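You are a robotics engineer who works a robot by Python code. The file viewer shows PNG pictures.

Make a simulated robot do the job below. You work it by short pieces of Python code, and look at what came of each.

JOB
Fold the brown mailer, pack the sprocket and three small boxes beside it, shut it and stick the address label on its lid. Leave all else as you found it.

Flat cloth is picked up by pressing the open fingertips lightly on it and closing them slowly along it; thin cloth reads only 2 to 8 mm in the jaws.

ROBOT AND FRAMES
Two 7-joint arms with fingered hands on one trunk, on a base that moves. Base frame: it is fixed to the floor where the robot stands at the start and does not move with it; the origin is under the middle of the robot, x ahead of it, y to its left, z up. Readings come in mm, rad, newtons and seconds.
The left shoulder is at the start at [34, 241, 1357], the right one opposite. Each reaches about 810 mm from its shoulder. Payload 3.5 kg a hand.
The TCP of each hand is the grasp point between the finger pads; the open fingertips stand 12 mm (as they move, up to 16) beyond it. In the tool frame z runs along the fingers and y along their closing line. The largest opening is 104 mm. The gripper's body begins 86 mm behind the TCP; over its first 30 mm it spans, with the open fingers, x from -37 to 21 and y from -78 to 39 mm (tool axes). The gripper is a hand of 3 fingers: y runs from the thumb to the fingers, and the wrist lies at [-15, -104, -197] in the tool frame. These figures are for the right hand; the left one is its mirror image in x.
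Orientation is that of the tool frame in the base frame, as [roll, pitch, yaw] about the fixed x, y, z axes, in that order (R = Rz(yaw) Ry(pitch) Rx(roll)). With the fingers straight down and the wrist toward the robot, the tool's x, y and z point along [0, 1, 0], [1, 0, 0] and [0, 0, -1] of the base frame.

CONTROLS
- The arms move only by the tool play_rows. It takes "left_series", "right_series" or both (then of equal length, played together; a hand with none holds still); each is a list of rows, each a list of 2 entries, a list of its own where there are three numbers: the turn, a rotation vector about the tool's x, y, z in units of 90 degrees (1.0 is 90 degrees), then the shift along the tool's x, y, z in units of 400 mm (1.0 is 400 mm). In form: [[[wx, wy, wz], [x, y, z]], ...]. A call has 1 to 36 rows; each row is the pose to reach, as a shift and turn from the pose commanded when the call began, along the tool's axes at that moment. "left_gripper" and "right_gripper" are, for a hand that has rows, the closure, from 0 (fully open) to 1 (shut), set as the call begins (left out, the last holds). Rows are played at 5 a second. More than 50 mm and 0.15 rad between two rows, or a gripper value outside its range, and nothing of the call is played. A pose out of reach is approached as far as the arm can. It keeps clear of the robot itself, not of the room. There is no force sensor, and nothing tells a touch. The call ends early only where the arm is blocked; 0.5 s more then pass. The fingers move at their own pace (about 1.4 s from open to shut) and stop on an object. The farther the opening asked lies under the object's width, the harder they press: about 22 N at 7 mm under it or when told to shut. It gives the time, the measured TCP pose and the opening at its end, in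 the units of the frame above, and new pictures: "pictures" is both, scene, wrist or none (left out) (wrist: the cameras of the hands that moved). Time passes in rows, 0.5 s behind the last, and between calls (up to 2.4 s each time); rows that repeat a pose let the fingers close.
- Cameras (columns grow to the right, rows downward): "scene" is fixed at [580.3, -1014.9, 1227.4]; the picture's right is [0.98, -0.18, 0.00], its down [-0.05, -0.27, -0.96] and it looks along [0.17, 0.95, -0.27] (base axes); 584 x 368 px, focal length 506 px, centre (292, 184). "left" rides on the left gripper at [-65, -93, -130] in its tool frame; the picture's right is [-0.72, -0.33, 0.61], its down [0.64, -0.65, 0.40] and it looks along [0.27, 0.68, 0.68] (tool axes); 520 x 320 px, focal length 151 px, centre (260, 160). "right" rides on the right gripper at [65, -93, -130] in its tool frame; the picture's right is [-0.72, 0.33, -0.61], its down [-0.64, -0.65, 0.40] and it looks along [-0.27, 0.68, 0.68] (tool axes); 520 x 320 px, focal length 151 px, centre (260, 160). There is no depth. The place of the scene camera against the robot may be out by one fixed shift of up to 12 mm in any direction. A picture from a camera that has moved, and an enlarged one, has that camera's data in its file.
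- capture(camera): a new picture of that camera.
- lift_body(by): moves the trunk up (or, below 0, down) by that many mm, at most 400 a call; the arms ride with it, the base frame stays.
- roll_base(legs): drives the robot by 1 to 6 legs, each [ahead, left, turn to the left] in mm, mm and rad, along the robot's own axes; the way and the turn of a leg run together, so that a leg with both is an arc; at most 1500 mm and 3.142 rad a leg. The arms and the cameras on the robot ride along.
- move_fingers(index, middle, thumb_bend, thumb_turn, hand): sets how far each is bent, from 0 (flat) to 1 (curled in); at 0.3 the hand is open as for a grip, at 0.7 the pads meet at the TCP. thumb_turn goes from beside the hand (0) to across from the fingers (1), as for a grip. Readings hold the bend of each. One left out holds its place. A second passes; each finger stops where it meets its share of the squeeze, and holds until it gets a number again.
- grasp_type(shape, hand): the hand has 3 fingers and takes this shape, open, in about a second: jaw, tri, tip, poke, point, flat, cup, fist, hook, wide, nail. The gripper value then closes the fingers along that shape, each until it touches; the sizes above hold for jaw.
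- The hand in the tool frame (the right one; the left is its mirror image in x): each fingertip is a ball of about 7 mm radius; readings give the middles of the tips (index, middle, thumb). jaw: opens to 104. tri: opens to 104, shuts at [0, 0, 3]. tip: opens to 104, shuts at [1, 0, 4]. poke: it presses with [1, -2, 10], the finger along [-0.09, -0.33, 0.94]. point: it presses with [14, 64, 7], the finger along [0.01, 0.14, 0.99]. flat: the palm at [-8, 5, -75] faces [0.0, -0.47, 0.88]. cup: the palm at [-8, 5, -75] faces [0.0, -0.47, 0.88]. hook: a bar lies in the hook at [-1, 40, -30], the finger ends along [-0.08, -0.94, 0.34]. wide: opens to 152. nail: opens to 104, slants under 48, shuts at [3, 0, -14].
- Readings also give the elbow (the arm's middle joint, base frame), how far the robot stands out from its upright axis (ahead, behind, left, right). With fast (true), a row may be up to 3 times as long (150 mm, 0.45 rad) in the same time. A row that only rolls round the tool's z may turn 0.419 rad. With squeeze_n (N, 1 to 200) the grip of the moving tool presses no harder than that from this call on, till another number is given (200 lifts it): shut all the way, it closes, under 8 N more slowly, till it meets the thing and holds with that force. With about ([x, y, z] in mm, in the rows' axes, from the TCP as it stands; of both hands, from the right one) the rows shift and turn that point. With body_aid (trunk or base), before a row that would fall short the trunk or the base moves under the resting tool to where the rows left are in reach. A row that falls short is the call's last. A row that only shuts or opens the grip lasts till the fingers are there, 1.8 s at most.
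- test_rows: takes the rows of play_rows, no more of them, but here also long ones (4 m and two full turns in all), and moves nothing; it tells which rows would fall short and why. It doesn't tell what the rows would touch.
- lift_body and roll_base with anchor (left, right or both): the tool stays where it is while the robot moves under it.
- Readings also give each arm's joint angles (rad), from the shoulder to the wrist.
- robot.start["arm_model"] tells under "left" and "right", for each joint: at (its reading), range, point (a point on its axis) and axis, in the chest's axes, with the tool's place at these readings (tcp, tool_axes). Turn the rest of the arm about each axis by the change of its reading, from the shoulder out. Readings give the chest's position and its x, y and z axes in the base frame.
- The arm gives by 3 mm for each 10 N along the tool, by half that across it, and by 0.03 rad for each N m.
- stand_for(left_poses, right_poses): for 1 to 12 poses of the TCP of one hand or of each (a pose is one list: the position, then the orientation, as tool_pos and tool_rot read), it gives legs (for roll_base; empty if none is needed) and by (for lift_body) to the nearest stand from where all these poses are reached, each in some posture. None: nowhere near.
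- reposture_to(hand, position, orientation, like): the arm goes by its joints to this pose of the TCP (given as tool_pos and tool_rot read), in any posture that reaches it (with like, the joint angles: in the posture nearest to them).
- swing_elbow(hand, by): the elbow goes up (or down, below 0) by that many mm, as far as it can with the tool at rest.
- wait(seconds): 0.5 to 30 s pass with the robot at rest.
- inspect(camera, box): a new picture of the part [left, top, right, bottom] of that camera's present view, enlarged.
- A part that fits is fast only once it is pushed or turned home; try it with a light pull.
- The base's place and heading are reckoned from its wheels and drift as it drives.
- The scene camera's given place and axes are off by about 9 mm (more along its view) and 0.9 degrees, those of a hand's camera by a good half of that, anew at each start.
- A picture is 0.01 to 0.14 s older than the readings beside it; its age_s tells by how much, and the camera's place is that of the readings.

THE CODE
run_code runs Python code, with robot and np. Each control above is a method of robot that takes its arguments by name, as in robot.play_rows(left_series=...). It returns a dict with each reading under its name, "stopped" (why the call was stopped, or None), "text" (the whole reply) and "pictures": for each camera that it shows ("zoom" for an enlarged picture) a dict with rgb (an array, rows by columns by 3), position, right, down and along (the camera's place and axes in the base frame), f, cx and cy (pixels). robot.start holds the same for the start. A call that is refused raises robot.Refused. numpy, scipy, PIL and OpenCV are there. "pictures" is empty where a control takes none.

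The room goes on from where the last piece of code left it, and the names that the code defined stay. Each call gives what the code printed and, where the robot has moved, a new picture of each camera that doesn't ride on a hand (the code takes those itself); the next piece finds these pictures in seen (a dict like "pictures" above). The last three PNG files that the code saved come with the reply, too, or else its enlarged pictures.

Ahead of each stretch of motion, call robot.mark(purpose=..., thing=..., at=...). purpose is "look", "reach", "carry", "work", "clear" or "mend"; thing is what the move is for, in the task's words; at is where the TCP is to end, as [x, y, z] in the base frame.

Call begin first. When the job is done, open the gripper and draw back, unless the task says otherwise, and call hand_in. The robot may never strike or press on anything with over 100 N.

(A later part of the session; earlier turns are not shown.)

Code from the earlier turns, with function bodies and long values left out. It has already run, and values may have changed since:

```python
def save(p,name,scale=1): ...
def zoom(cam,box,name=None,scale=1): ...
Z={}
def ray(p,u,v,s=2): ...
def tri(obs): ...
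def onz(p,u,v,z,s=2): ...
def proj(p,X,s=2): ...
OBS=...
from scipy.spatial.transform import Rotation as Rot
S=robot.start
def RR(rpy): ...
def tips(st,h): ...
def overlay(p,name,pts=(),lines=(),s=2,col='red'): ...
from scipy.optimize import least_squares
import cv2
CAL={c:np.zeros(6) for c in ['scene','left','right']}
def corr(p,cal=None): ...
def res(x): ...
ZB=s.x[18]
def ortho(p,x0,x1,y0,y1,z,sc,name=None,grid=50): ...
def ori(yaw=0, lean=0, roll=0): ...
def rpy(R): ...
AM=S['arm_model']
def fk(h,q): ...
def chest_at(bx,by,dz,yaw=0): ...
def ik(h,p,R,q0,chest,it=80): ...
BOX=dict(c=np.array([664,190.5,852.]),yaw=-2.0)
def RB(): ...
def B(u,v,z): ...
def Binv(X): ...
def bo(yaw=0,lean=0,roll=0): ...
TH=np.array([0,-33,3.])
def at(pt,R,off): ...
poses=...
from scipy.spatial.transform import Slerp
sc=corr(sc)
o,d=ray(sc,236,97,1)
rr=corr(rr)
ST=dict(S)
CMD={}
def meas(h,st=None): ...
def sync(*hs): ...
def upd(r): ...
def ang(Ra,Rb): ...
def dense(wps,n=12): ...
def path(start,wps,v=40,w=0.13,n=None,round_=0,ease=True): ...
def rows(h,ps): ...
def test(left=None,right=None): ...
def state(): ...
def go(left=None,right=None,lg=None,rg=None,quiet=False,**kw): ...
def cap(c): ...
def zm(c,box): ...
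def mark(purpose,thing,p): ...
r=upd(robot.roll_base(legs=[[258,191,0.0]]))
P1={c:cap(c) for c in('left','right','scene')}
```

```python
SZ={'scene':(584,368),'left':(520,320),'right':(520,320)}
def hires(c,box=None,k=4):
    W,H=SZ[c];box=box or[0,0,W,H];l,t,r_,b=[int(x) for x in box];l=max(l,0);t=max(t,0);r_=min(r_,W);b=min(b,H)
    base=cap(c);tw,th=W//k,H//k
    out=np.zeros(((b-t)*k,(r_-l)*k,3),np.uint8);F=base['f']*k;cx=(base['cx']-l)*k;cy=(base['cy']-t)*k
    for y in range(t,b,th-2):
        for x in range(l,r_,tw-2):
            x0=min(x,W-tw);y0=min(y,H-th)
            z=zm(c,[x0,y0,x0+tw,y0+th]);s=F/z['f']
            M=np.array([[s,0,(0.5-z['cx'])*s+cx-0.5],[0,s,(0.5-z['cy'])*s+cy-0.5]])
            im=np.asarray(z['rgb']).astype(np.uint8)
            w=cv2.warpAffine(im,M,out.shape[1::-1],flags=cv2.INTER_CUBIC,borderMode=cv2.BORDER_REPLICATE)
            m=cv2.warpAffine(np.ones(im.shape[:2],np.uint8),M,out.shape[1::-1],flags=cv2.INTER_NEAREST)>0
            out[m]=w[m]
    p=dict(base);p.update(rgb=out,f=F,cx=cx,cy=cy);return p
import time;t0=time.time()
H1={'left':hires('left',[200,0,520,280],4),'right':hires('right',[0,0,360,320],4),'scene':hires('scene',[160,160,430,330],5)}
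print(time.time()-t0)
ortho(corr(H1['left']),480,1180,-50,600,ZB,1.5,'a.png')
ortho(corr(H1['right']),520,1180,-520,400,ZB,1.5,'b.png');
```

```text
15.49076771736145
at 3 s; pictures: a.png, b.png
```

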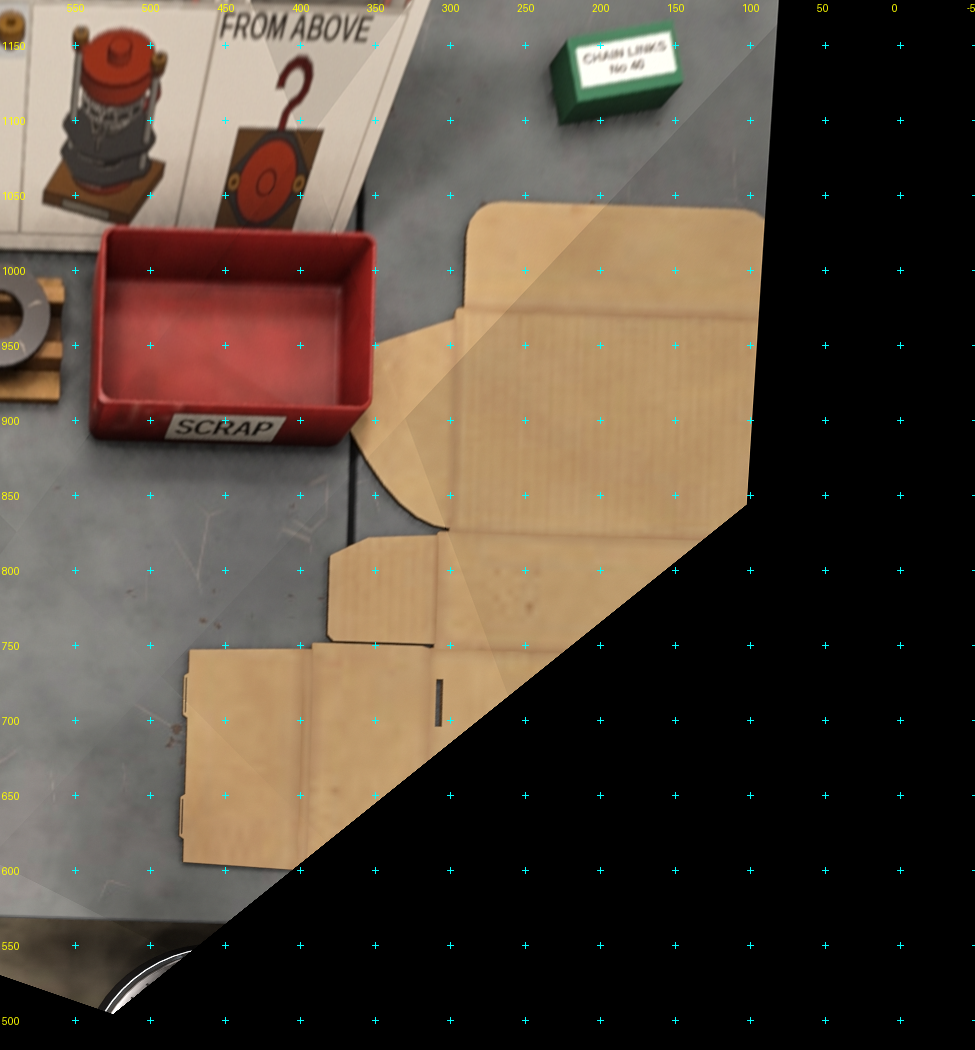

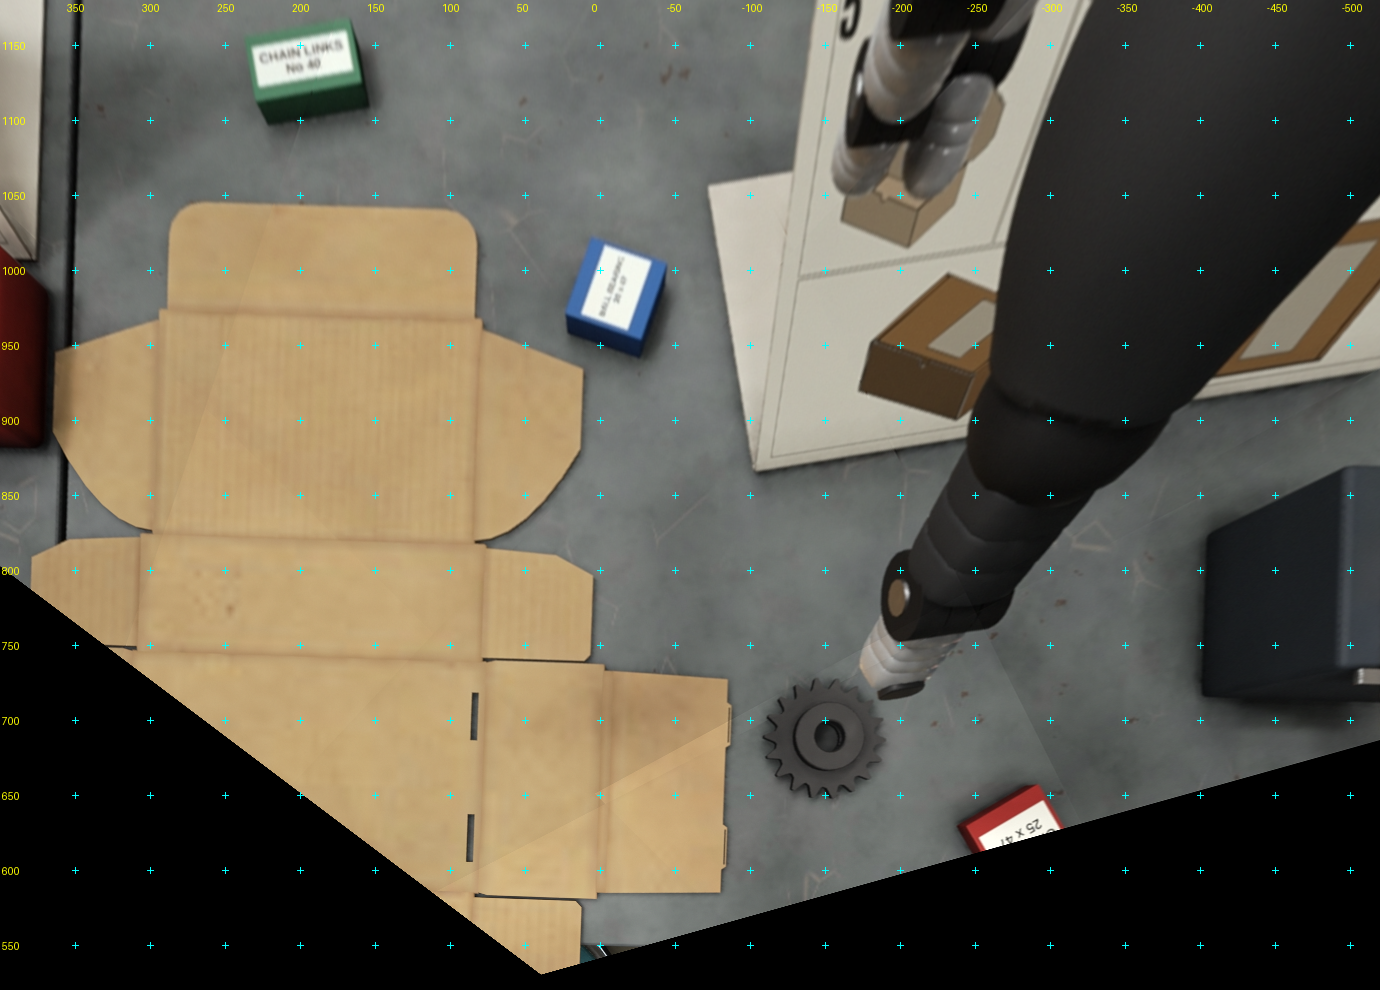

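```python
DIM=dict(U=77.,V=117.,H=78.,VE=114.,HS=79.5,ST=6.,HI=76.,LL=149.,VL=107.,TK=73.)
ANG=dict(F=0,Bk=0,FR=0,FL=0,BR=0,BL=0,SR=0,SL=0,R1=0,R2=0,L1=0,L2=0,lid=0,DR=0,DL=0,tuck=0)
def child(par,o,out,a):
    # par=(origin,e_out,e_along,n); o,out given in the parent's plane coordinates
    O,e1,e2,n=par;O2=O+e1*o[0]+e2*o[1];d=e1*out[0]+e2*out[1];al=np.cross(n,d);a=np.radians(a)
    return O2,d*np.cos(a)+n*np.sin(a),al,n*np.cos(a)-d*np.sin(a)
def panels(A=None):
    A={**ANG,**(A or{})};D=DIM;P={}
    base=(np.zeros(3),np.array([1.,0,0]),np.array([0,1.,0]),np.array([0,0,1.]))
    rect=lambda L,W:[(0,-W),(L,-W),(L,W),(0,W)]
    P['base']=(base,[(-D['U'],-D['V']),(D['U'],-D['V']),(D['U'],D['V']),(-D['U'],D['V'])])
    for w,sg in(('F',-1),('Bk',1)):
        f=child(base,(sg*D['U'],0),(sg,0),A[w]);P[w]=(f,rect(D['H'],D['VE']))
        for s,sv in(('R',-1),('L',1)):
            k=sv*sg;nm=w[0]+s
            P[nm]=(child(f,(0,k*D['VE']),(0,k),A[nm]),[(b,-k*a) for a,b in[(4,0),(4,69),(8,73),(62,73),(75,48),(76,0)]])
    lid=child(P['Bk'][0],(D['H'],0),(1,0),A['lid']);P['lid']=(lid,rect(D['LL'],D['VL']))
    for s,k in(('DR',-1),('DL',1)):
        P[s]=(child(lid,(0,k*D['VL']),(0,k),A[s]),[(b,-k*a) for a,b in[(1,0),(4,15),(12,29),(35,52),(62,70),(117,70),(143,0)]])
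    P['tuck']=(child(lid,(D['LL'],0),(1,0),A['tuck']),[(0,-103),(53,-103),(67,-97),(73,-83),(73,83),(67,97),(53,103),(0,103)])
    for s,k in(('R',-1),('L',1)):
        f=child(base,(0,k*D['V']),(0,k),A['S'+s]);P['S'+s]=(f,rect(D['HS'],78))
        g=child(f,(D['HS'],0),(1,0),A[s+'1']);P[s+'1']=(g,rect(D['ST'],74))
        P[s+'2']=(child(g,(D['ST'],0),(1,0),A[s+'2']),[(0,-74),(D['HI'],-71),(D['HI'],71),(0,74)])
    return P
def ppt(fr,a,b,n=0): return fr[0]+fr[1]*a+fr[2]*b+fr[3]*n
def Bw(x): return BOX['c']+np.asarray(x)@RB().T
def outlines(A=None,only=None):
    L=[Bw([ppt(f,*q) for q in poly+poly[:1]]) for k,(f,poly) in panels(A).items() if not only or k in only]
    if not only or 'base' in only:
        for sv in(-1,1):
            for su in(-1,1): L.append(Bw([[su*a,sv*b,0] for a,b in[(25,109),(56,109),(56,114),(25,114),(25,109)]]))
    return L
def caps(h,p,R,op):
    sx=1 if h=='right' else -1;C=[]
    def chain(pts,ty):
        pts=np.array(pts,float);d=pts-pts[0];L=np.hypot(*d[-1]);a=np.arcsin((ty-pts[0,0])/L)-np.arctan2(d[-1,0],d[-1,1])
        return pts[0]+np.stack([d[:,0]*np.cos(a)+d[:,1]*np.sin(a),d[:,1]*np.cos(a)-d[:,0]*np.sin(a)],1)
    f=chain([(28,-81),(62,-41),(65,-11),(59,4)],op/2+7)
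    for xs in([14,10,7,6],[-14,-13,-12,-11]):
        q=np.c_[np.array(xs)*sx,f]
        for i,r_ in enumerate([10,9,7.5]): C.append(('f',q[i],q[i+1],r_))
    t=chain([(-38,-95),(-48,-53),(-57,-18),(-60,2)],-op/2-7.5);q=np.c_[np.array([3,2,1,0])*sx,t]
    for i,r_ in enumerate([18,11,8]): C.append(('t',q[i],q[i+1],r_))
    W=np.array([-15*sx,-104,-197.])
    for x in(-12,12): C.append(('palm',np.array([x*sx,20,-88.]),np.array([x*sx-8*sx,-40,-130.]),18))
    C.append(('wrist',np.array([-10*sx,-55,-145.]),W,42))
    C.append(('cam',np.array([68*sx,-102,-139.]),np.array([40*sx,-100,-160.]),22))
    return [(n,p+R@a,p+R@b,r_) for n,a,b,r_ in C]
def cpts(C):
    N=[];P=[];Rr=[]
    for n,a,b,r_ in C:
        for t in np.linspace(0,1,max(2,int(np.linalg.norm(b-a)/5))): N.append(n);P.append(a+(b-a)*t);Rr.append(r_)
    return N,np.array(P),np.array(Rr)
from matplotlib.path import Path as MP
def pdist(P,fr,poly):
    q=(P-fr[0]);a=np.stack([q@fr[1],q@fr[2]],1);n=q@fr[3]+1.5
    V=np.array(poly,float);d=np.full(len(P),1e9)
    for s,e in zip(V,np.roll(V,-1,0)):
        t=np.clip((a-s)@(e-s)/((e-s)@(e-s)),0,1);d=np.minimum(d,np.linalg.norm(a-s-t[:,None]*(e-s),axis=1))
    d[MP(V).contains_points(a)]=0
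    return np.hypot(d,np.maximum(abs(n)-1.5,0))
def clear(h,p,R,op,A=None,other=None,lim=12):
    N,P,Rr=cpts(caps(h,p,R,op));Pb=Binv(P);out={}
    for k,(fr,poly) in panels(A).items():
        d=pdist(Pb,fr,poly)-Rr;i=d.argmin()
        if d[i]<lim: out[k]=(N[i],int(round(d[i])))
    dz=np.hypot(np.maximum(Pb[:,2]+3,0),np.maximum(555+(P[:,1]-196)*.033-P[:,0],0))-Rr;i=dz.argmin()
    if dz[i]<lim: out['table']=(N[i],int(round(dz[i])))
    if other:
        N2,P2,R2=cpts(caps(*other));d=np.linalg.norm(P[:,None]-P2[None],axis=2)-Rr[:,None]-R2[None];i,j=np.unravel_index(d.argmin(),d.shape)
        if d[i,j]<lim+25: out['hand']=(N[i],N2[j],int(round(d[i,j])))
    return out
BOX['c']=np.array([666.5,196.5,852.]);BOX['yaw']=-1.85
overlay(corr(H1['right']),'a.png',lines=outlines(),s=1)
overlay(corr(H1['left']),'b.png',lines=outlines(),s=1)
overlay(corr(H1['scene']),'c.png',lines=outlines(),s=1)
```

```text
Traceback (most recent call last):
  File "code15", line 56, in <module>
    from matplotlib.path import Path as MP
ModuleNotFoundError: No module named 'matplotlib'
at 3 s; pictures: none, as the robot has not moved
```

```python
def pdist(P,fr,poly):
    q=(P-fr[0]);a=np.stack([q@fr[1],q@fr[2]],1);n=q@fr[3]+1.5
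    V=np.array(poly,float);d=np.full(len(P),1e9);sg=[]
    for s,e in zip(V,np.roll(V,-1,0)):
        t=np.clip((a-s)@(e-s)/((e-s)@(e-s)),0,1);d=np.minimum(d,np.linalg.norm(a-s-t[:,None]*(e-s),axis=1))
        sg.append((e-s)[0]*(a-s)[:,1]-(e-s)[1]*(a-s)[:,0]>0)
    sg=np.array(sg);d[sg.all(0)|(~sg).all(0)]=0
    return np.hypot(d,np.maximum(abs(n)-1.5,0))
def clear(h,p,R,op,A=None,other=None,lim=12):
    N,P,Rr=cpts(caps(h,p,R,op));Pb=Binv(P);out={}
    for k,(fr,poly) in panels(A).items():
        d=pdist(Pb,fr,poly)-Rr;i=d.argmin()
        if d[i]<lim: out[k]=(N[i],int(round(d[i])))
    dz=np.hypot(np.maximum(Pb[:,2]+3,0),np.maximum(555+(P[:,1]-196)*.033-P[:,0],0))-Rr;i=dz.argmin()
    if dz[i]<lim: out['table']=(N[i],int(round(dz[i])))
    if other:
        N2,P2,R2=cpts(caps(*other));d=np.linalg.norm(P[:,None]-P2[None],axis=2)-Rr[:,None]-R2[None];i,j=np.unravel_index(d.argmin(),d.shape)
        if d[i,j]<lim+25: out['hand']=(N[i],N2[j],int(round(d[i,j])))
    return out
BOX['c']=np.array([666.5,196.5,852.]);BOX['yaw']=-1.85
overlay(corr(H1['right']),'a.png',lines=outlines(),s=1)
overlay(corr(H1['left']),'b.png',lines=outlines(),s=1)
overlay(corr(H1['scene']),'c.png',lines=outlines(),s=1)
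```

```text
at 3 s; pictures: a.png, b.png, c.png
```

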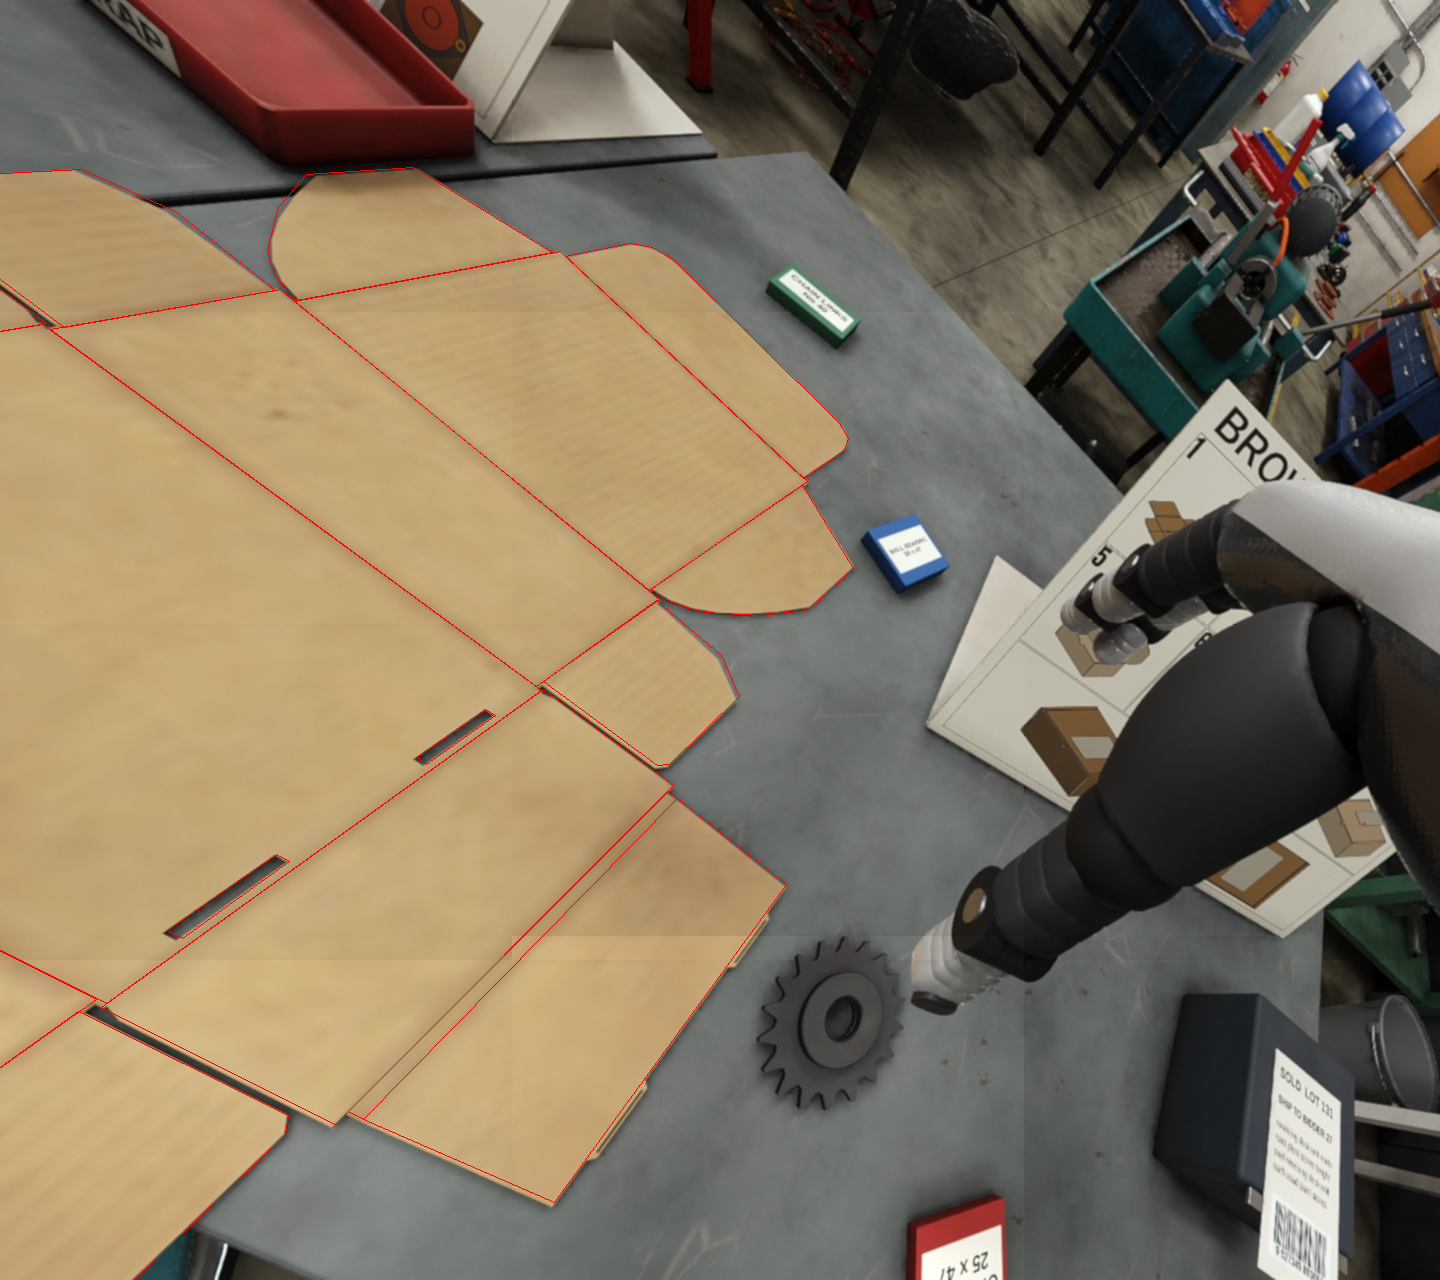

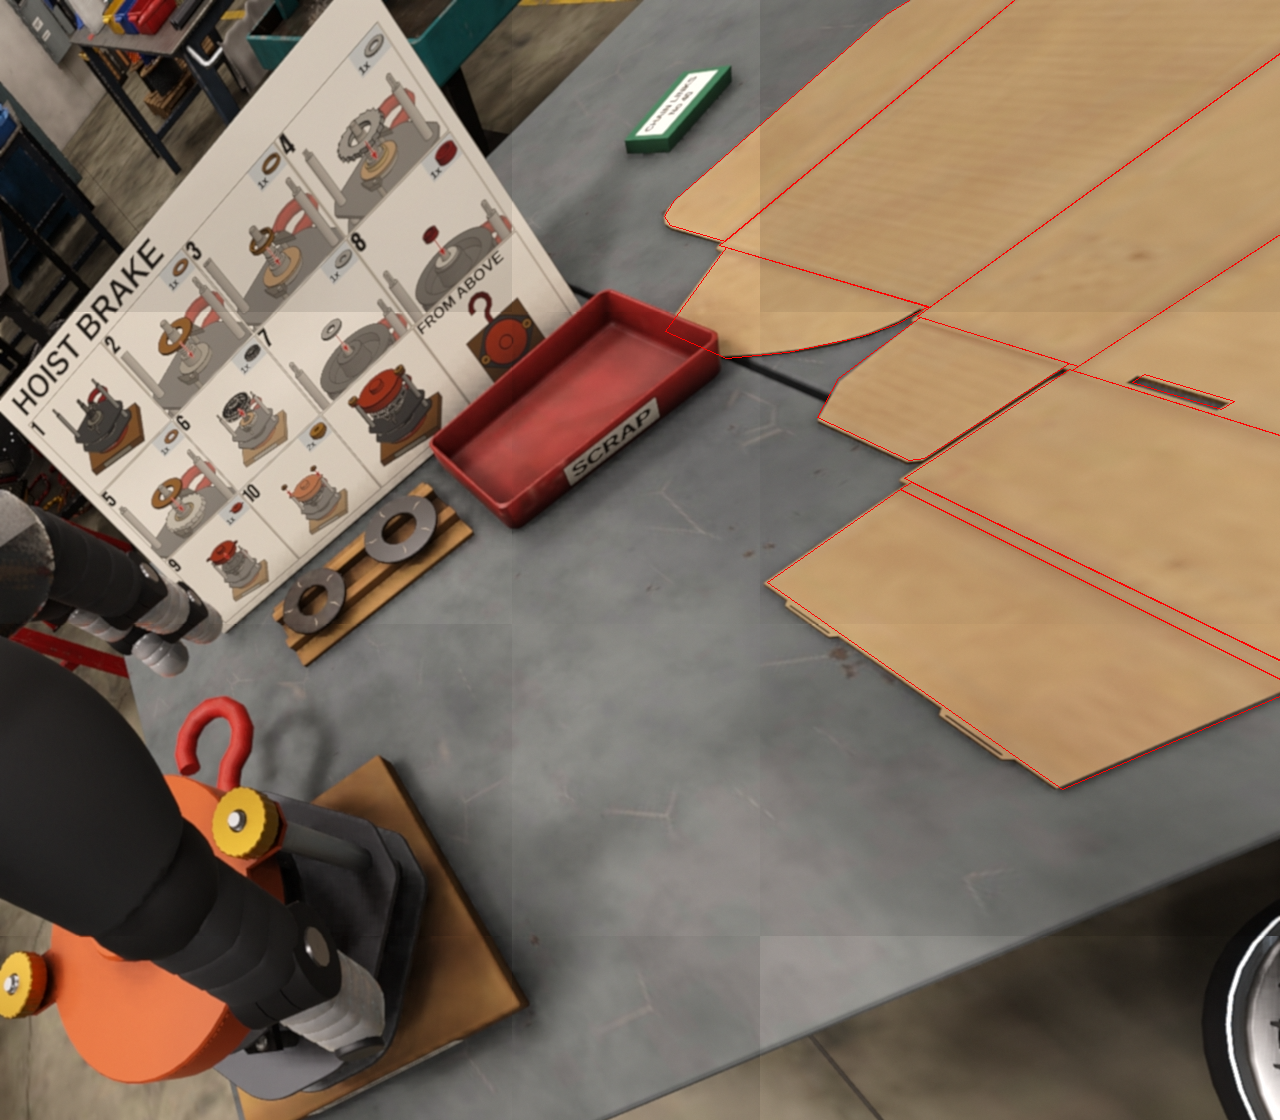

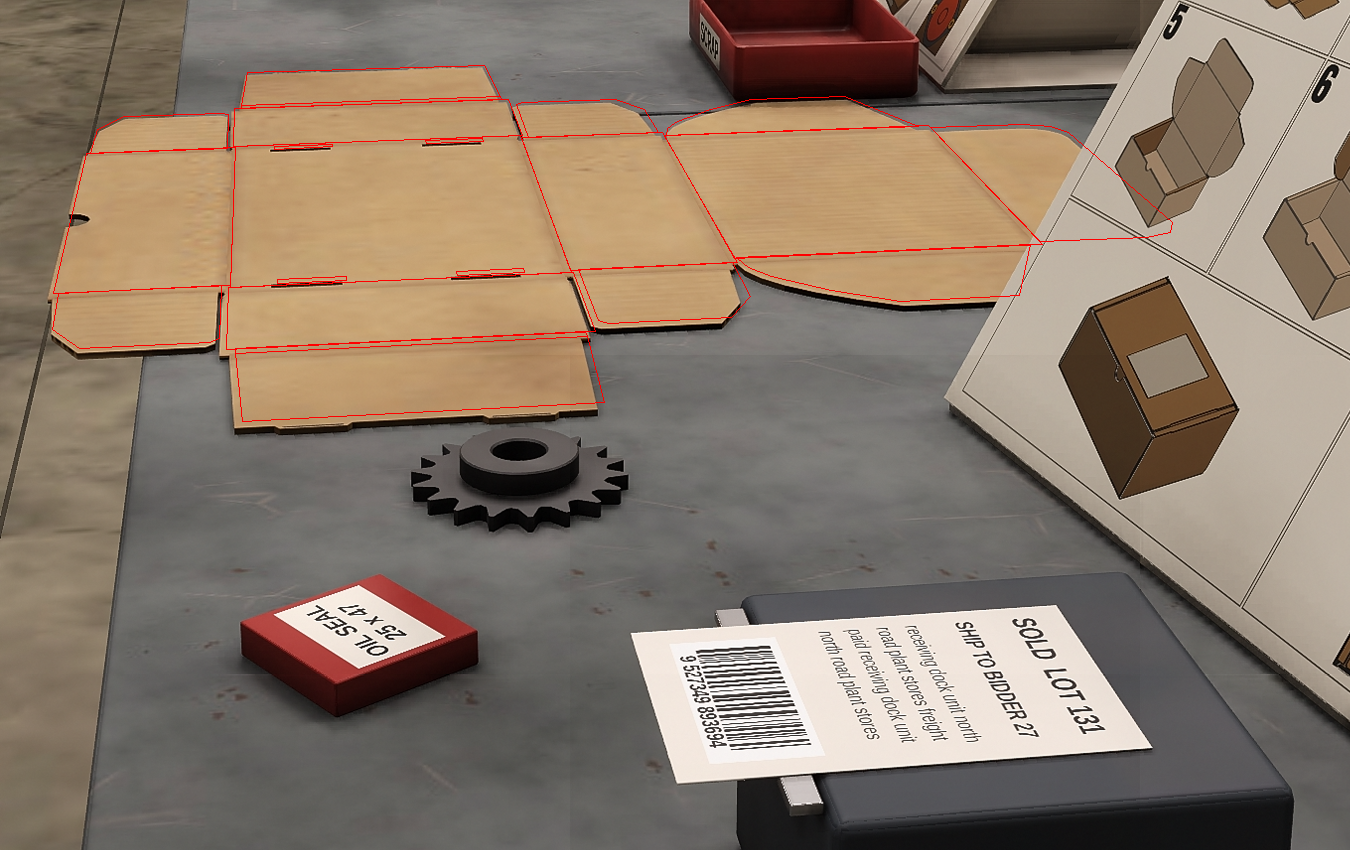

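```python
def thumb_off(op): return np.array([0,-op/2-7.5,3.5])
def wallpt(a,r,d,v,sg=-1):
    a=np.radians(a);return B(sg*(DIM['U']+r*np.cos(a)+d*np.sin(a)),v,r*np.sin(a)-d*np.cos(a))
LH=(B(5,55,10.5),bo(-90,1,8))
OPR=62
def fw(a):
    R=bo(50+8*a/105,55-25*a/105);return at(wallpt(a,60,10.5,-85),R,thumb_off(OPR))
for a in[0,15,30,60,90,105,120]:
    print(a,clear('right',*fw(a),OPR,dict(F=a),('left',*LH,70)),clear('left',*LH,70,dict(F=a)))
pre=at(B(-176,-95,-16),bo(50,55),thumb_off(OPR));print(clear('right',*pre,OPR))
up=np.array([0,0,100.])
Lp=path(CMD['left'],[(LH[0]+up+[0,0,35],LH[1])],v=45,w=.14)
Rp=path(CMD['right'],[(pre[0]+up,pre[1])],n=len(Lp));print(len(Lp))
test(Lp,Rp)
```

```text
0 {'F': ('t', -11), 'FR': ('t', 1)} {'base': ('f', -5), 'table': ('f', -2)}
15 {'F': ('t', -11), 'FR': ('t', 1)} {'base': ('f', -5), 'table': ('f', -2)}
30 {'F': ('t', -10), 'FR': ('t', 2)} {'base': ('f', -5), 'table': ('f', -2)}
60 {'F': ('t', -3), 'FR': ('t', 7)} {'base': ('f', -5), 'table': ('f', -2)}
90 {'F': ('t', -1)} {'base': ('f', -5), 'table': ('f', -2)}
105 {'F': ('t', -1), 'hand': ('f', 'f', 35)} {'base': ('f', -5), 'table': ('f', -2)}
120 {'F': ('t', -1), 'hand': ('f', 'f', 25)} {'base': ('f', -5), 'table': ('f', -2)}
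{}
13
every row is in reach
left fingertips at the last pose, as now bent (base frame): [[667.0, 194.0, 993.0], [683.0, 193.0, 995.0], [676.0, 311.0, 993.0]]
right fingertips at the last pose, as now bent (base frame): [[519.0, 151.0, 1016.0], [533.0, 141.0, 1016.0], [478.0, 97.0, 920.0]]
at 3 s; pictures: scene
```

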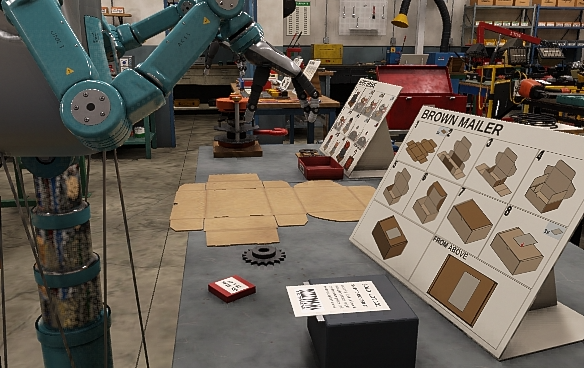

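```python
mark('reach','brown mailer',LH[0])
r=go(Lp,Rp,lg=1-70/104,rg=1-OPR/104)
H2={'left':hires('left',None,3)}
r=upd(robot.lift_body(by=-100));sync();print(r['text']);state()
H3={'left':hires('left',None,3),'right':hires('right',None,3)}
overlay(corr(H3['left']),'a.png',list(tips(ST,'left')),outlines(),s=1)
overlay(corr(H3['right']),'b.png',list(tips(ST,'right')),outlines(),s=1)
z=zm('scene',[60,100,330,270]);overlay(corr(z),'c.png',list(tips(ST,'right'))+list(tips(ST,'left')),outlines())
```

```text
left box [  4.5  56.3 143.7] err [-0.5  1.3 -1.8] rot 0.4 open 70.8 tips [[-1.0, 14.7, 139.1], [15.8, 14.4, 141.7], [6.2, 99.0, 139.9]]
right box [-164.2  -82.   117.5] err [-0.6 -1.7 -0. ] rot 0.3 open 62.0 tips [[-152.8, -58.7, 146.0], [-139.8, -69.6, 146.9], [-177.0, -97.6, 83.0]]
clock: 7.4
left_tool_pos: [672.9, 252.6, 897.1]
left_tool_rot: [3.127, -0.141, -0.034]
left_opening: 70.8
left_shape: jaw
left_bend: [0.43, 0.43, 0.43, 0.99]
left_fingertips: [[-5.9, 41.6, 4.3], [11.1, 41.8, 4.1], [1.0, -42.8, 3.5]]
left_joint angles: [0.696, 0.478, -0.852, 1.817, 1.117, -1.255, -0.763]
left_elbow: [475.2, 563.0, 1039.0]
right_tool_pos: [499.3, 121.3, 871.0]
right_tool_rot: [2.187, 0.0, 2.413]
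right_opening: 62.0
right_shape: jaw
right_bend: [0.46, 0.46, 0.46, 0.99]
right_fingertips: [[6.2, 37.8, 4.1], [-10.7, 38.6, 3.6], [-0.2, -39.8, 3.5]]
right_joint angles: [-0.473, 0.749, -0.649, 2.007, 0.25, 0.485, -0.087]
right_elbow: [212.6, -234.0, 1046.9]
trunk travel left (down, up): [-352.0, 402.0]
robot x, y, heading: [256.9, 199.0, 0.011]
stands out: [465.0, 240.0, 433.0, 510.0]
chest position: [289.2, 198.0, 1258.8]
chest axes: [[0.996, 0.0125, -0.089], [-0.0125, 0.9999, 0.0], [0.089, 0.0011, 0.996]]
left box [ 4.6 56.3 45.1] err [0. 0. 0.] rot 0.0 open 70.8 tips [[-0.8, 14.6, 40.6], [16.0, 14.4, 43.2], [6.2, 99.0, 41.2]]
right box [-164.7  -80.6   19. ] err [0. 0. 0.] rot 0.0 open 62.0 tips [[-153.3, -57.3, 47.5], [-140.3, -68.1, 48.4], [-177.5, -96.1, -15.5]]
at 7 s; pictures: scene, a.png, b.png, c.png
```

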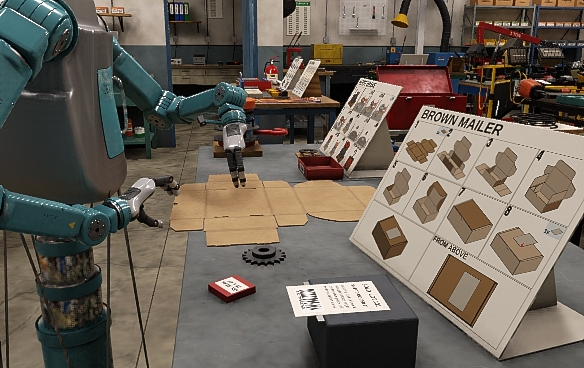

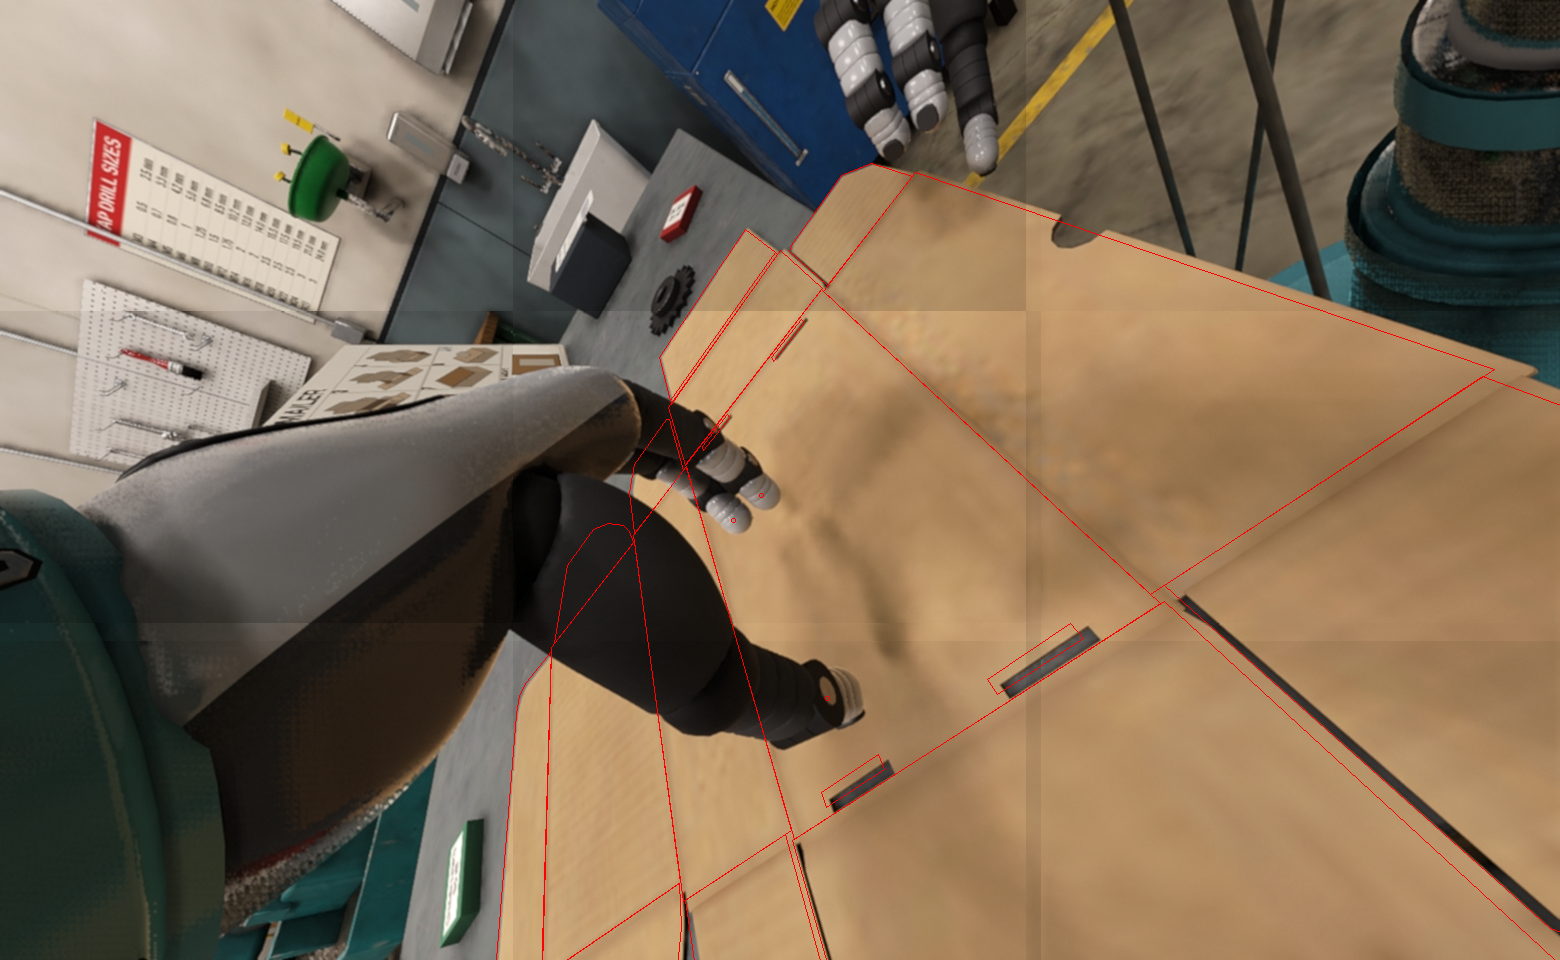

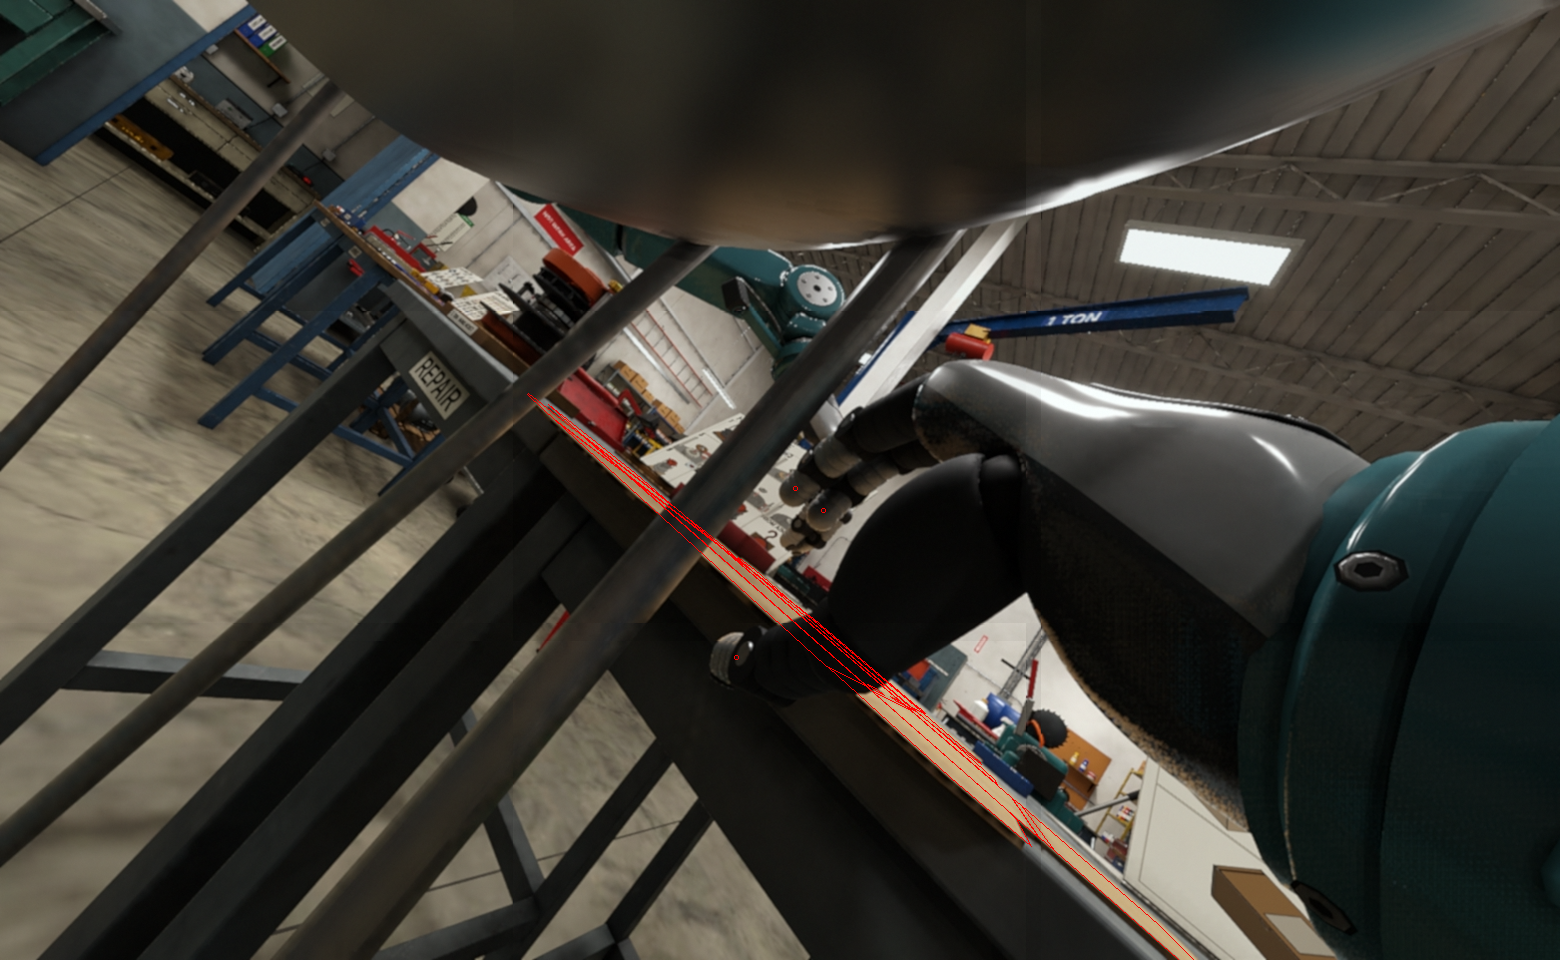

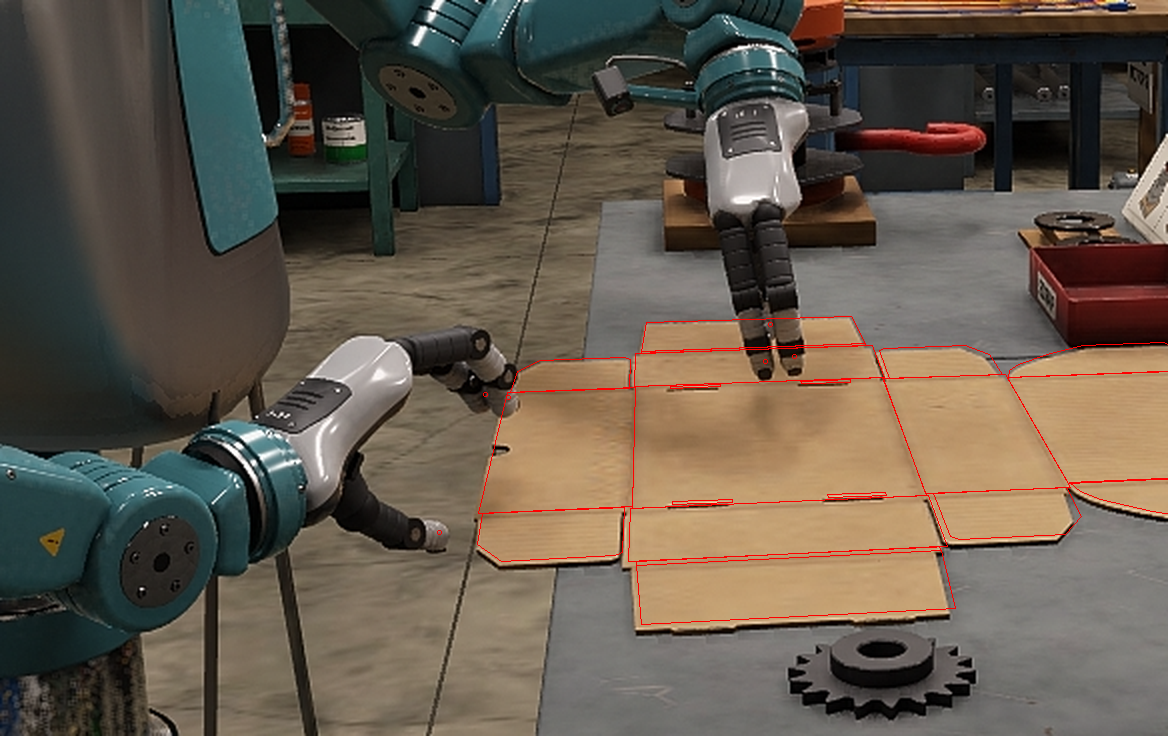

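```python
mark('reach','brown mailer',LH[0])
LH=(B(5,55,10.5),bo(-90,1,4))
go(path(CMD['left'],[LH],v=15))
print(ST['left_bend'],ST['left_fingertips'])
def fw(a):
    R=bo(52+13*min(a,60)/60,55-25*a/105);return at(wallpt(a,60,10.5,-88),R,thumb_off(OPR))
wps=[at(B(-140,-88,-17),bo(52,55),thumb_off(OPR))]+[fw(a) for a in range(0,106,5)]
Rp=path(CMD['right'],wps,v=12,round_=8)
print(len(Rp),[(p+R@[65,-93,-130]).round().tolist() for p,R in Rp[::2]])
test(None,Rp)
```

```text
left box [ 6.7 54.9 14.1] err [ 1.7 -0.1  3.6] rot 0.4 open 70.6 tips [[1.1, 13.3, 9.9], [18.1, 13.1, 11.2], [7.4, 98.4, 10.6]]
right box [-164.8  -80.7   18.5] err [-0.1 -0.1 -0.5] rot 0.3 open 62.0 tips [[-153.3, -57.5, 47.0], [-140.4, -68.3, 48.0], [-177.5, -96.1, -16.1]]
[0.43, 0.43, 0.43, 0.99] [[-5.9, 41.6, 4.3], [11.1, 41.8, 4.1], [0.5, -43.5, 3.0]]
14 [[350.0, 46.0, 870.0], [375.0, 46.0, 868.0], [389.0, 43.0, 888.0], [403.0, 35.0, 926.0], [427.0, 28.0, 960.0], [451.0, 31.0, 984.0], [476.0, 37.0, 999.0]]
every row is in reach
right fingertips at the last pose, as now bent (base frame): [[617.0, 172.0, 950.0], [632.0, 164.0, 950.0], [592.0, 109.0, 912.0]]
at 9 s; pictures: scene
```

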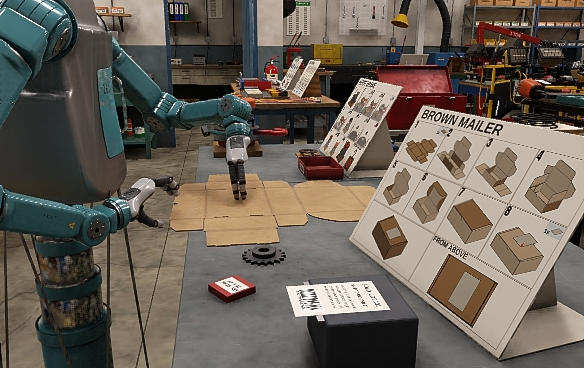

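```python
from scipy.ndimage import map_coordinates,gaussian_filter
def tanmask(p):
    a=np.asarray(p['rgb']).astype(float);return gaussian_filter((a[...,0]-a[...,2])/(a.mean(-1)+40),0.8)
E=[]
for s in(-1,1):
    E+=[('ftop',(-155,s*25),(-155,s*108),(-1,0)),('fear',(-88,s*187),(-135,s*187),(0,s)),('bear',(88,s*187),(135,s*187),(0,s)),
        ('send',(-20,s*278.5),(20,s*278.5),(0,s)),('send',(-69,s*278.5),(-60,s*278.5),(0,s)),('send',(60,s*278.5),(69,s*278.5),(0,s)),
        ('sside',(-73.6,s*210),(-71.3,s*272),(-1,0)),('sside',(73.6,s*210),(71.3,s*272),(1,0)),
        ('dust',(222,s*177),(268,s*177),(0,s)),('tuckend',(377,0),(377,s*78),(1,0)),('tuckside',(312,s*103),(350,s*103),(0,s)),
        ('eartop',(-153,s*120),(-152.2,s*158),(-1,0)),('eartop',(153,s*120),(152.2,s*158),(1,0))]
    for su in(-1,1):
        E+=[('slin',(su*29,s*109),(su*52,s*109),(0,s)),('slout',(su*29,s*114),(su*52,s*114),(0,-s)),('sl0',(su*25,s*111),(su*25,s*112),(su,0)),('sl1',(su*56,s*111),(su*56,s*112),(-su,0))]
EN=sorted({e[0] for e in E});EP=[];ENr=[];EI=[]
for n,a,b,nr in E:
    for t in np.linspace(0,1,max(2,int(np.hypot(*(np.array(a)-b))/8))): EP.append([*(np.array(a)*(1-t)+np.array(b)*t),0]);ENr.append([*nr,0]);EI.append(EN.index(n))
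EP=np.array(EP);ENr=np.array(ENr,float);EI=np.array(EI)
H4=hires('left',None,3)
VIEWS=[H1['left'],H1['right'],H2['left'],H3['left'],H4,Z['l1'],Z['r1']];DR=[0,0,0,0,0,1,1]
MS=[tanmask(v) for v in VIEWS]
def model(x,i):
    cal={'left':x[0:6],'right':x[6:12]};c=x[12:15].copy();yaw=x[15]
    if DR[i]: c[:2]+=x[16:18];yaw+=x[18]
    Rm=Rot.from_euler('z',yaw,degrees=True).as_matrix()
    return corr(VIEWS[i],cal),c+(EP+ENr*x[19:][EI][:,None])@Rm.T,ENr@Rm.T
x=np.r_[CAL['left'],CAL['right'],666.5,196.5,853.5,-1.85,-2.5,-6,-.15,np.zeros(len(EN))]
for itn,rg in enumerate([5,4,2.5,2]):
    OB=[]
    for i in range(len(VIEWS)):
        p,X,Nn=model(x,i);ts=np.linspace(-rg,rg,41)
        uv=proj(p,X[:,None]+Nn[:,None]*ts[None,:,None],1);Hh,Ww=MS[i].shape
        val=map_coordinates(MS[i],[uv[...,1]-.5,uv[...,0]-.5],order=1,cval=0)
        g=-np.gradient(val,axis=1);j=g.argmax(1);k=np.arange(len(j))
        ok=(uv.min((1,2))>2)&(uv[...,0].max(1)<Ww-2)&(uv[...,1].max(1)<Hh-2)&(j>2)&(j<38)&(val.max(1)>.3)&(val.max(1)-val.min(1)>.2)&((X-p['position'])@p['along']>0)
        # only edges whose cut face is turned away from the camera
        ok&=(((p['position']-X)*Nn).sum(1)<0.1*(p['position'][2]-X[:,2]))
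        OB.append((k[ok],uv[k,j][ok]))
    def res(x):
        r=[]
        for i,(k,uv) in enumerate(OB):
            p,X,Nn=model(x,i);d=p['along']+np.outer((uv[:,0]-p['cx'])/p['f'],p['right'])+np.outer((uv[:,1]-p['cy'])/p['f'],p['down'])
            Y=p['position']+d*((x[14]-p['position'][2])/d[:,2])[:,None];rr_=np.linalg.norm(Y-p['position'],axis=1)
            r+=list(((Y-X[k])*Nn[k]).sum(1)/(rr_**2/(p['position'][2]-x[14])/400*1.0))
        return np.r_[r,x[0:6]/[3,3,4,.35,.35,.35],x[6:12]/[3,3,4,.35,.35,.35],(x[14]-854.7)/.7,x[19:]/2]
    s=least_squares(res,x,loss='soft_l1');x=s.x
    print([len(o[0]) for o in OB],np.std(s.fun).round(2))
print(np.round(x[:12],2).tolist(),np.round(x[12:19],2).tolist(),dict(zip(EN,x[19:].round(1))))
```

```text
[37, 83, 79, 35, 45, 53, 7] 0.58
[38, 83, 78, 40, 48, 56, 7] 0.57
[38, 83, 69, 28, 37, 28, 0] 0.58
[38, 80, 46, 26, 26, 0, 0] 0.58
[2.04, -2.09, 7.17, 0.01, 0.35, 0.45, -2.27, 0.72, -1.51, 0.11, -0.53, -0.32] [665.29, 198.62, 854.38, -1.98, 11700.92, 1146.31, 1851.07] {'bear': np.float64(0.6), 'dust': np.float64(-0.4), 'eartop': np.float64(-1.4), 'fear': np.float64(-0.1), 'ftop': np.float64(-0.6), 'send': np.float64(0.4), 'sl0': np.float64(0.4), 'sl1': np.float64(0.6), 'slin': np.float64(0.0), 'slout': np.float64(0.5), 'sside': np.float64(0.1), 'tuckend': np.float64(-2.0), 'tuckside': np.float64(-0.8)}
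at 9 s; pictures: 147_zoom.png, 148_zoom.png, 149_zoom.png
```

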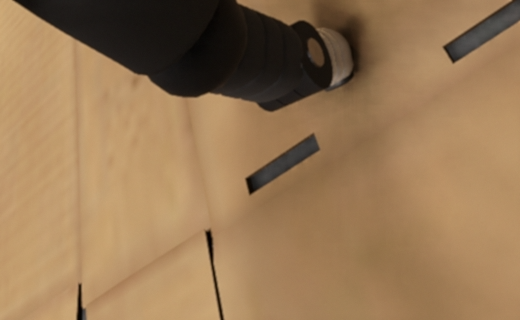

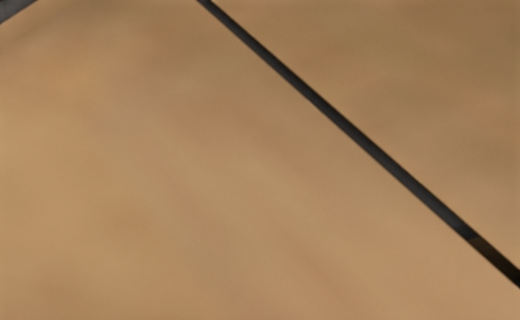

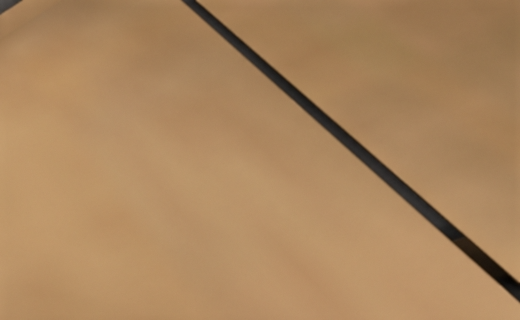

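```python
CAL['left']=x[0:6].copy();CAL['right']=x[6:12].copy();oldc=BOX['c'].copy()
BOX['c']=x[12:15].copy();BOX['yaw']=float(x[15])
MPt={'RF0':(-56.6,-111.5),'RF1':(-25.4,-111.5),'RB0':(25.4,-111.5),'RB1':(56.6,-111.5),'LF0':(-56.6,111.5),'LF1':(-25.4,111.5),'LB0':(25.4,111.5),'LB1':(56.6,111.5),
'RiF':(-71,-279),'RiB':(71,-279),'LiF':(-71,279),'LiB':(71,279),'FR':(-154.4,-116),'FL':(-154.4,116)}
def fitscene(extra=()):
    def res(c):
        p=corr(Z['s1'],{'scene':c});r=[(proj(p,B(*MPt[k],0))-OBS[k]['s1'])/2.5 for k in MPt]
        r+=[(proj(corr(q,{'scene':c}),X)-uv)/s_ for q,X,uv,s_ in extra]
        return np.r_[np.concatenate(r),(c-CAL['scene'])/[6,6,8,.3,.3,.3]]
    s=least_squares(res,CAL['scene']);print(s.x.round(2).tolist(),s.fun.round(1));return s.x
CAL['scene']=fitscene()
mark('work','brown mailer front wall',fw(105)[0])
wps=[at(B(-140,-88,-17),bo(52,55),thumb_off(OPR))]+[fw(a) for a in range(0,106,5)]
Rp=path(CMD['right'],wps,v=10,round_=8)
go(None,Rp)
def look(A=None,sbox=[110,110,350,262],lbox=None,rbox=None,hands='lr',lines=True):
    T=list(tips(ST,'right'))+list(tips(ST,'left'));L=outlines(A) if lines else [];out={}
    out['s']=zm('scene',sbox);overlay(corr(out['s']),'c.png',T,L)
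    if 'l' in hands: out['l']=hires('left',lbox or[140,0,520,300],3);overlay(corr(out['l']),'a.png',T,L,s=1)
    if 'r' in hands: out['r']=hires('right',rbox or[0,0,380,300],3);overlay(corr(out['r']),'b.png',T,L,s=1)
    return out
V=look(dict(F=105))
```

```text
[-4.15, -4.31, 6.0, 0.49, 0.29, -0.25] [-0.2 -0.  -0.9  0.1  0.8 -0.1 -0.   0.1 -0.4  0.3 -1.1  0.2  1.   0.1  0.1  0.1 -0.2 -0.2  0.3 -0.5  0.1 -0.1 -0.3  0.2  0.2  0.4  0.7 -0.6  0.1
 -1.   0.3 -0.1 -0.  -0.2]
left box [ 8.4 52.6 10.6] err [ 2.2 -0.4  2.5] rot 0.4 open 66.5 tips [[2.6, 12.0, 7.5], [19.7, 10.8, 7.8], [11.6, 91.3, 7.3]]
right box [-60.6 -60.8  81.1] err [-2.4 -1.3 -1.8] rot 0.4 open 61.3 tips [[-51.5, -26.6, 96.5], [-36.0, -33.3, 97.2], [-74.3, -90.5, 58.2]]
at 12 s; pictures: scene, c.png, a.png, b.png
```

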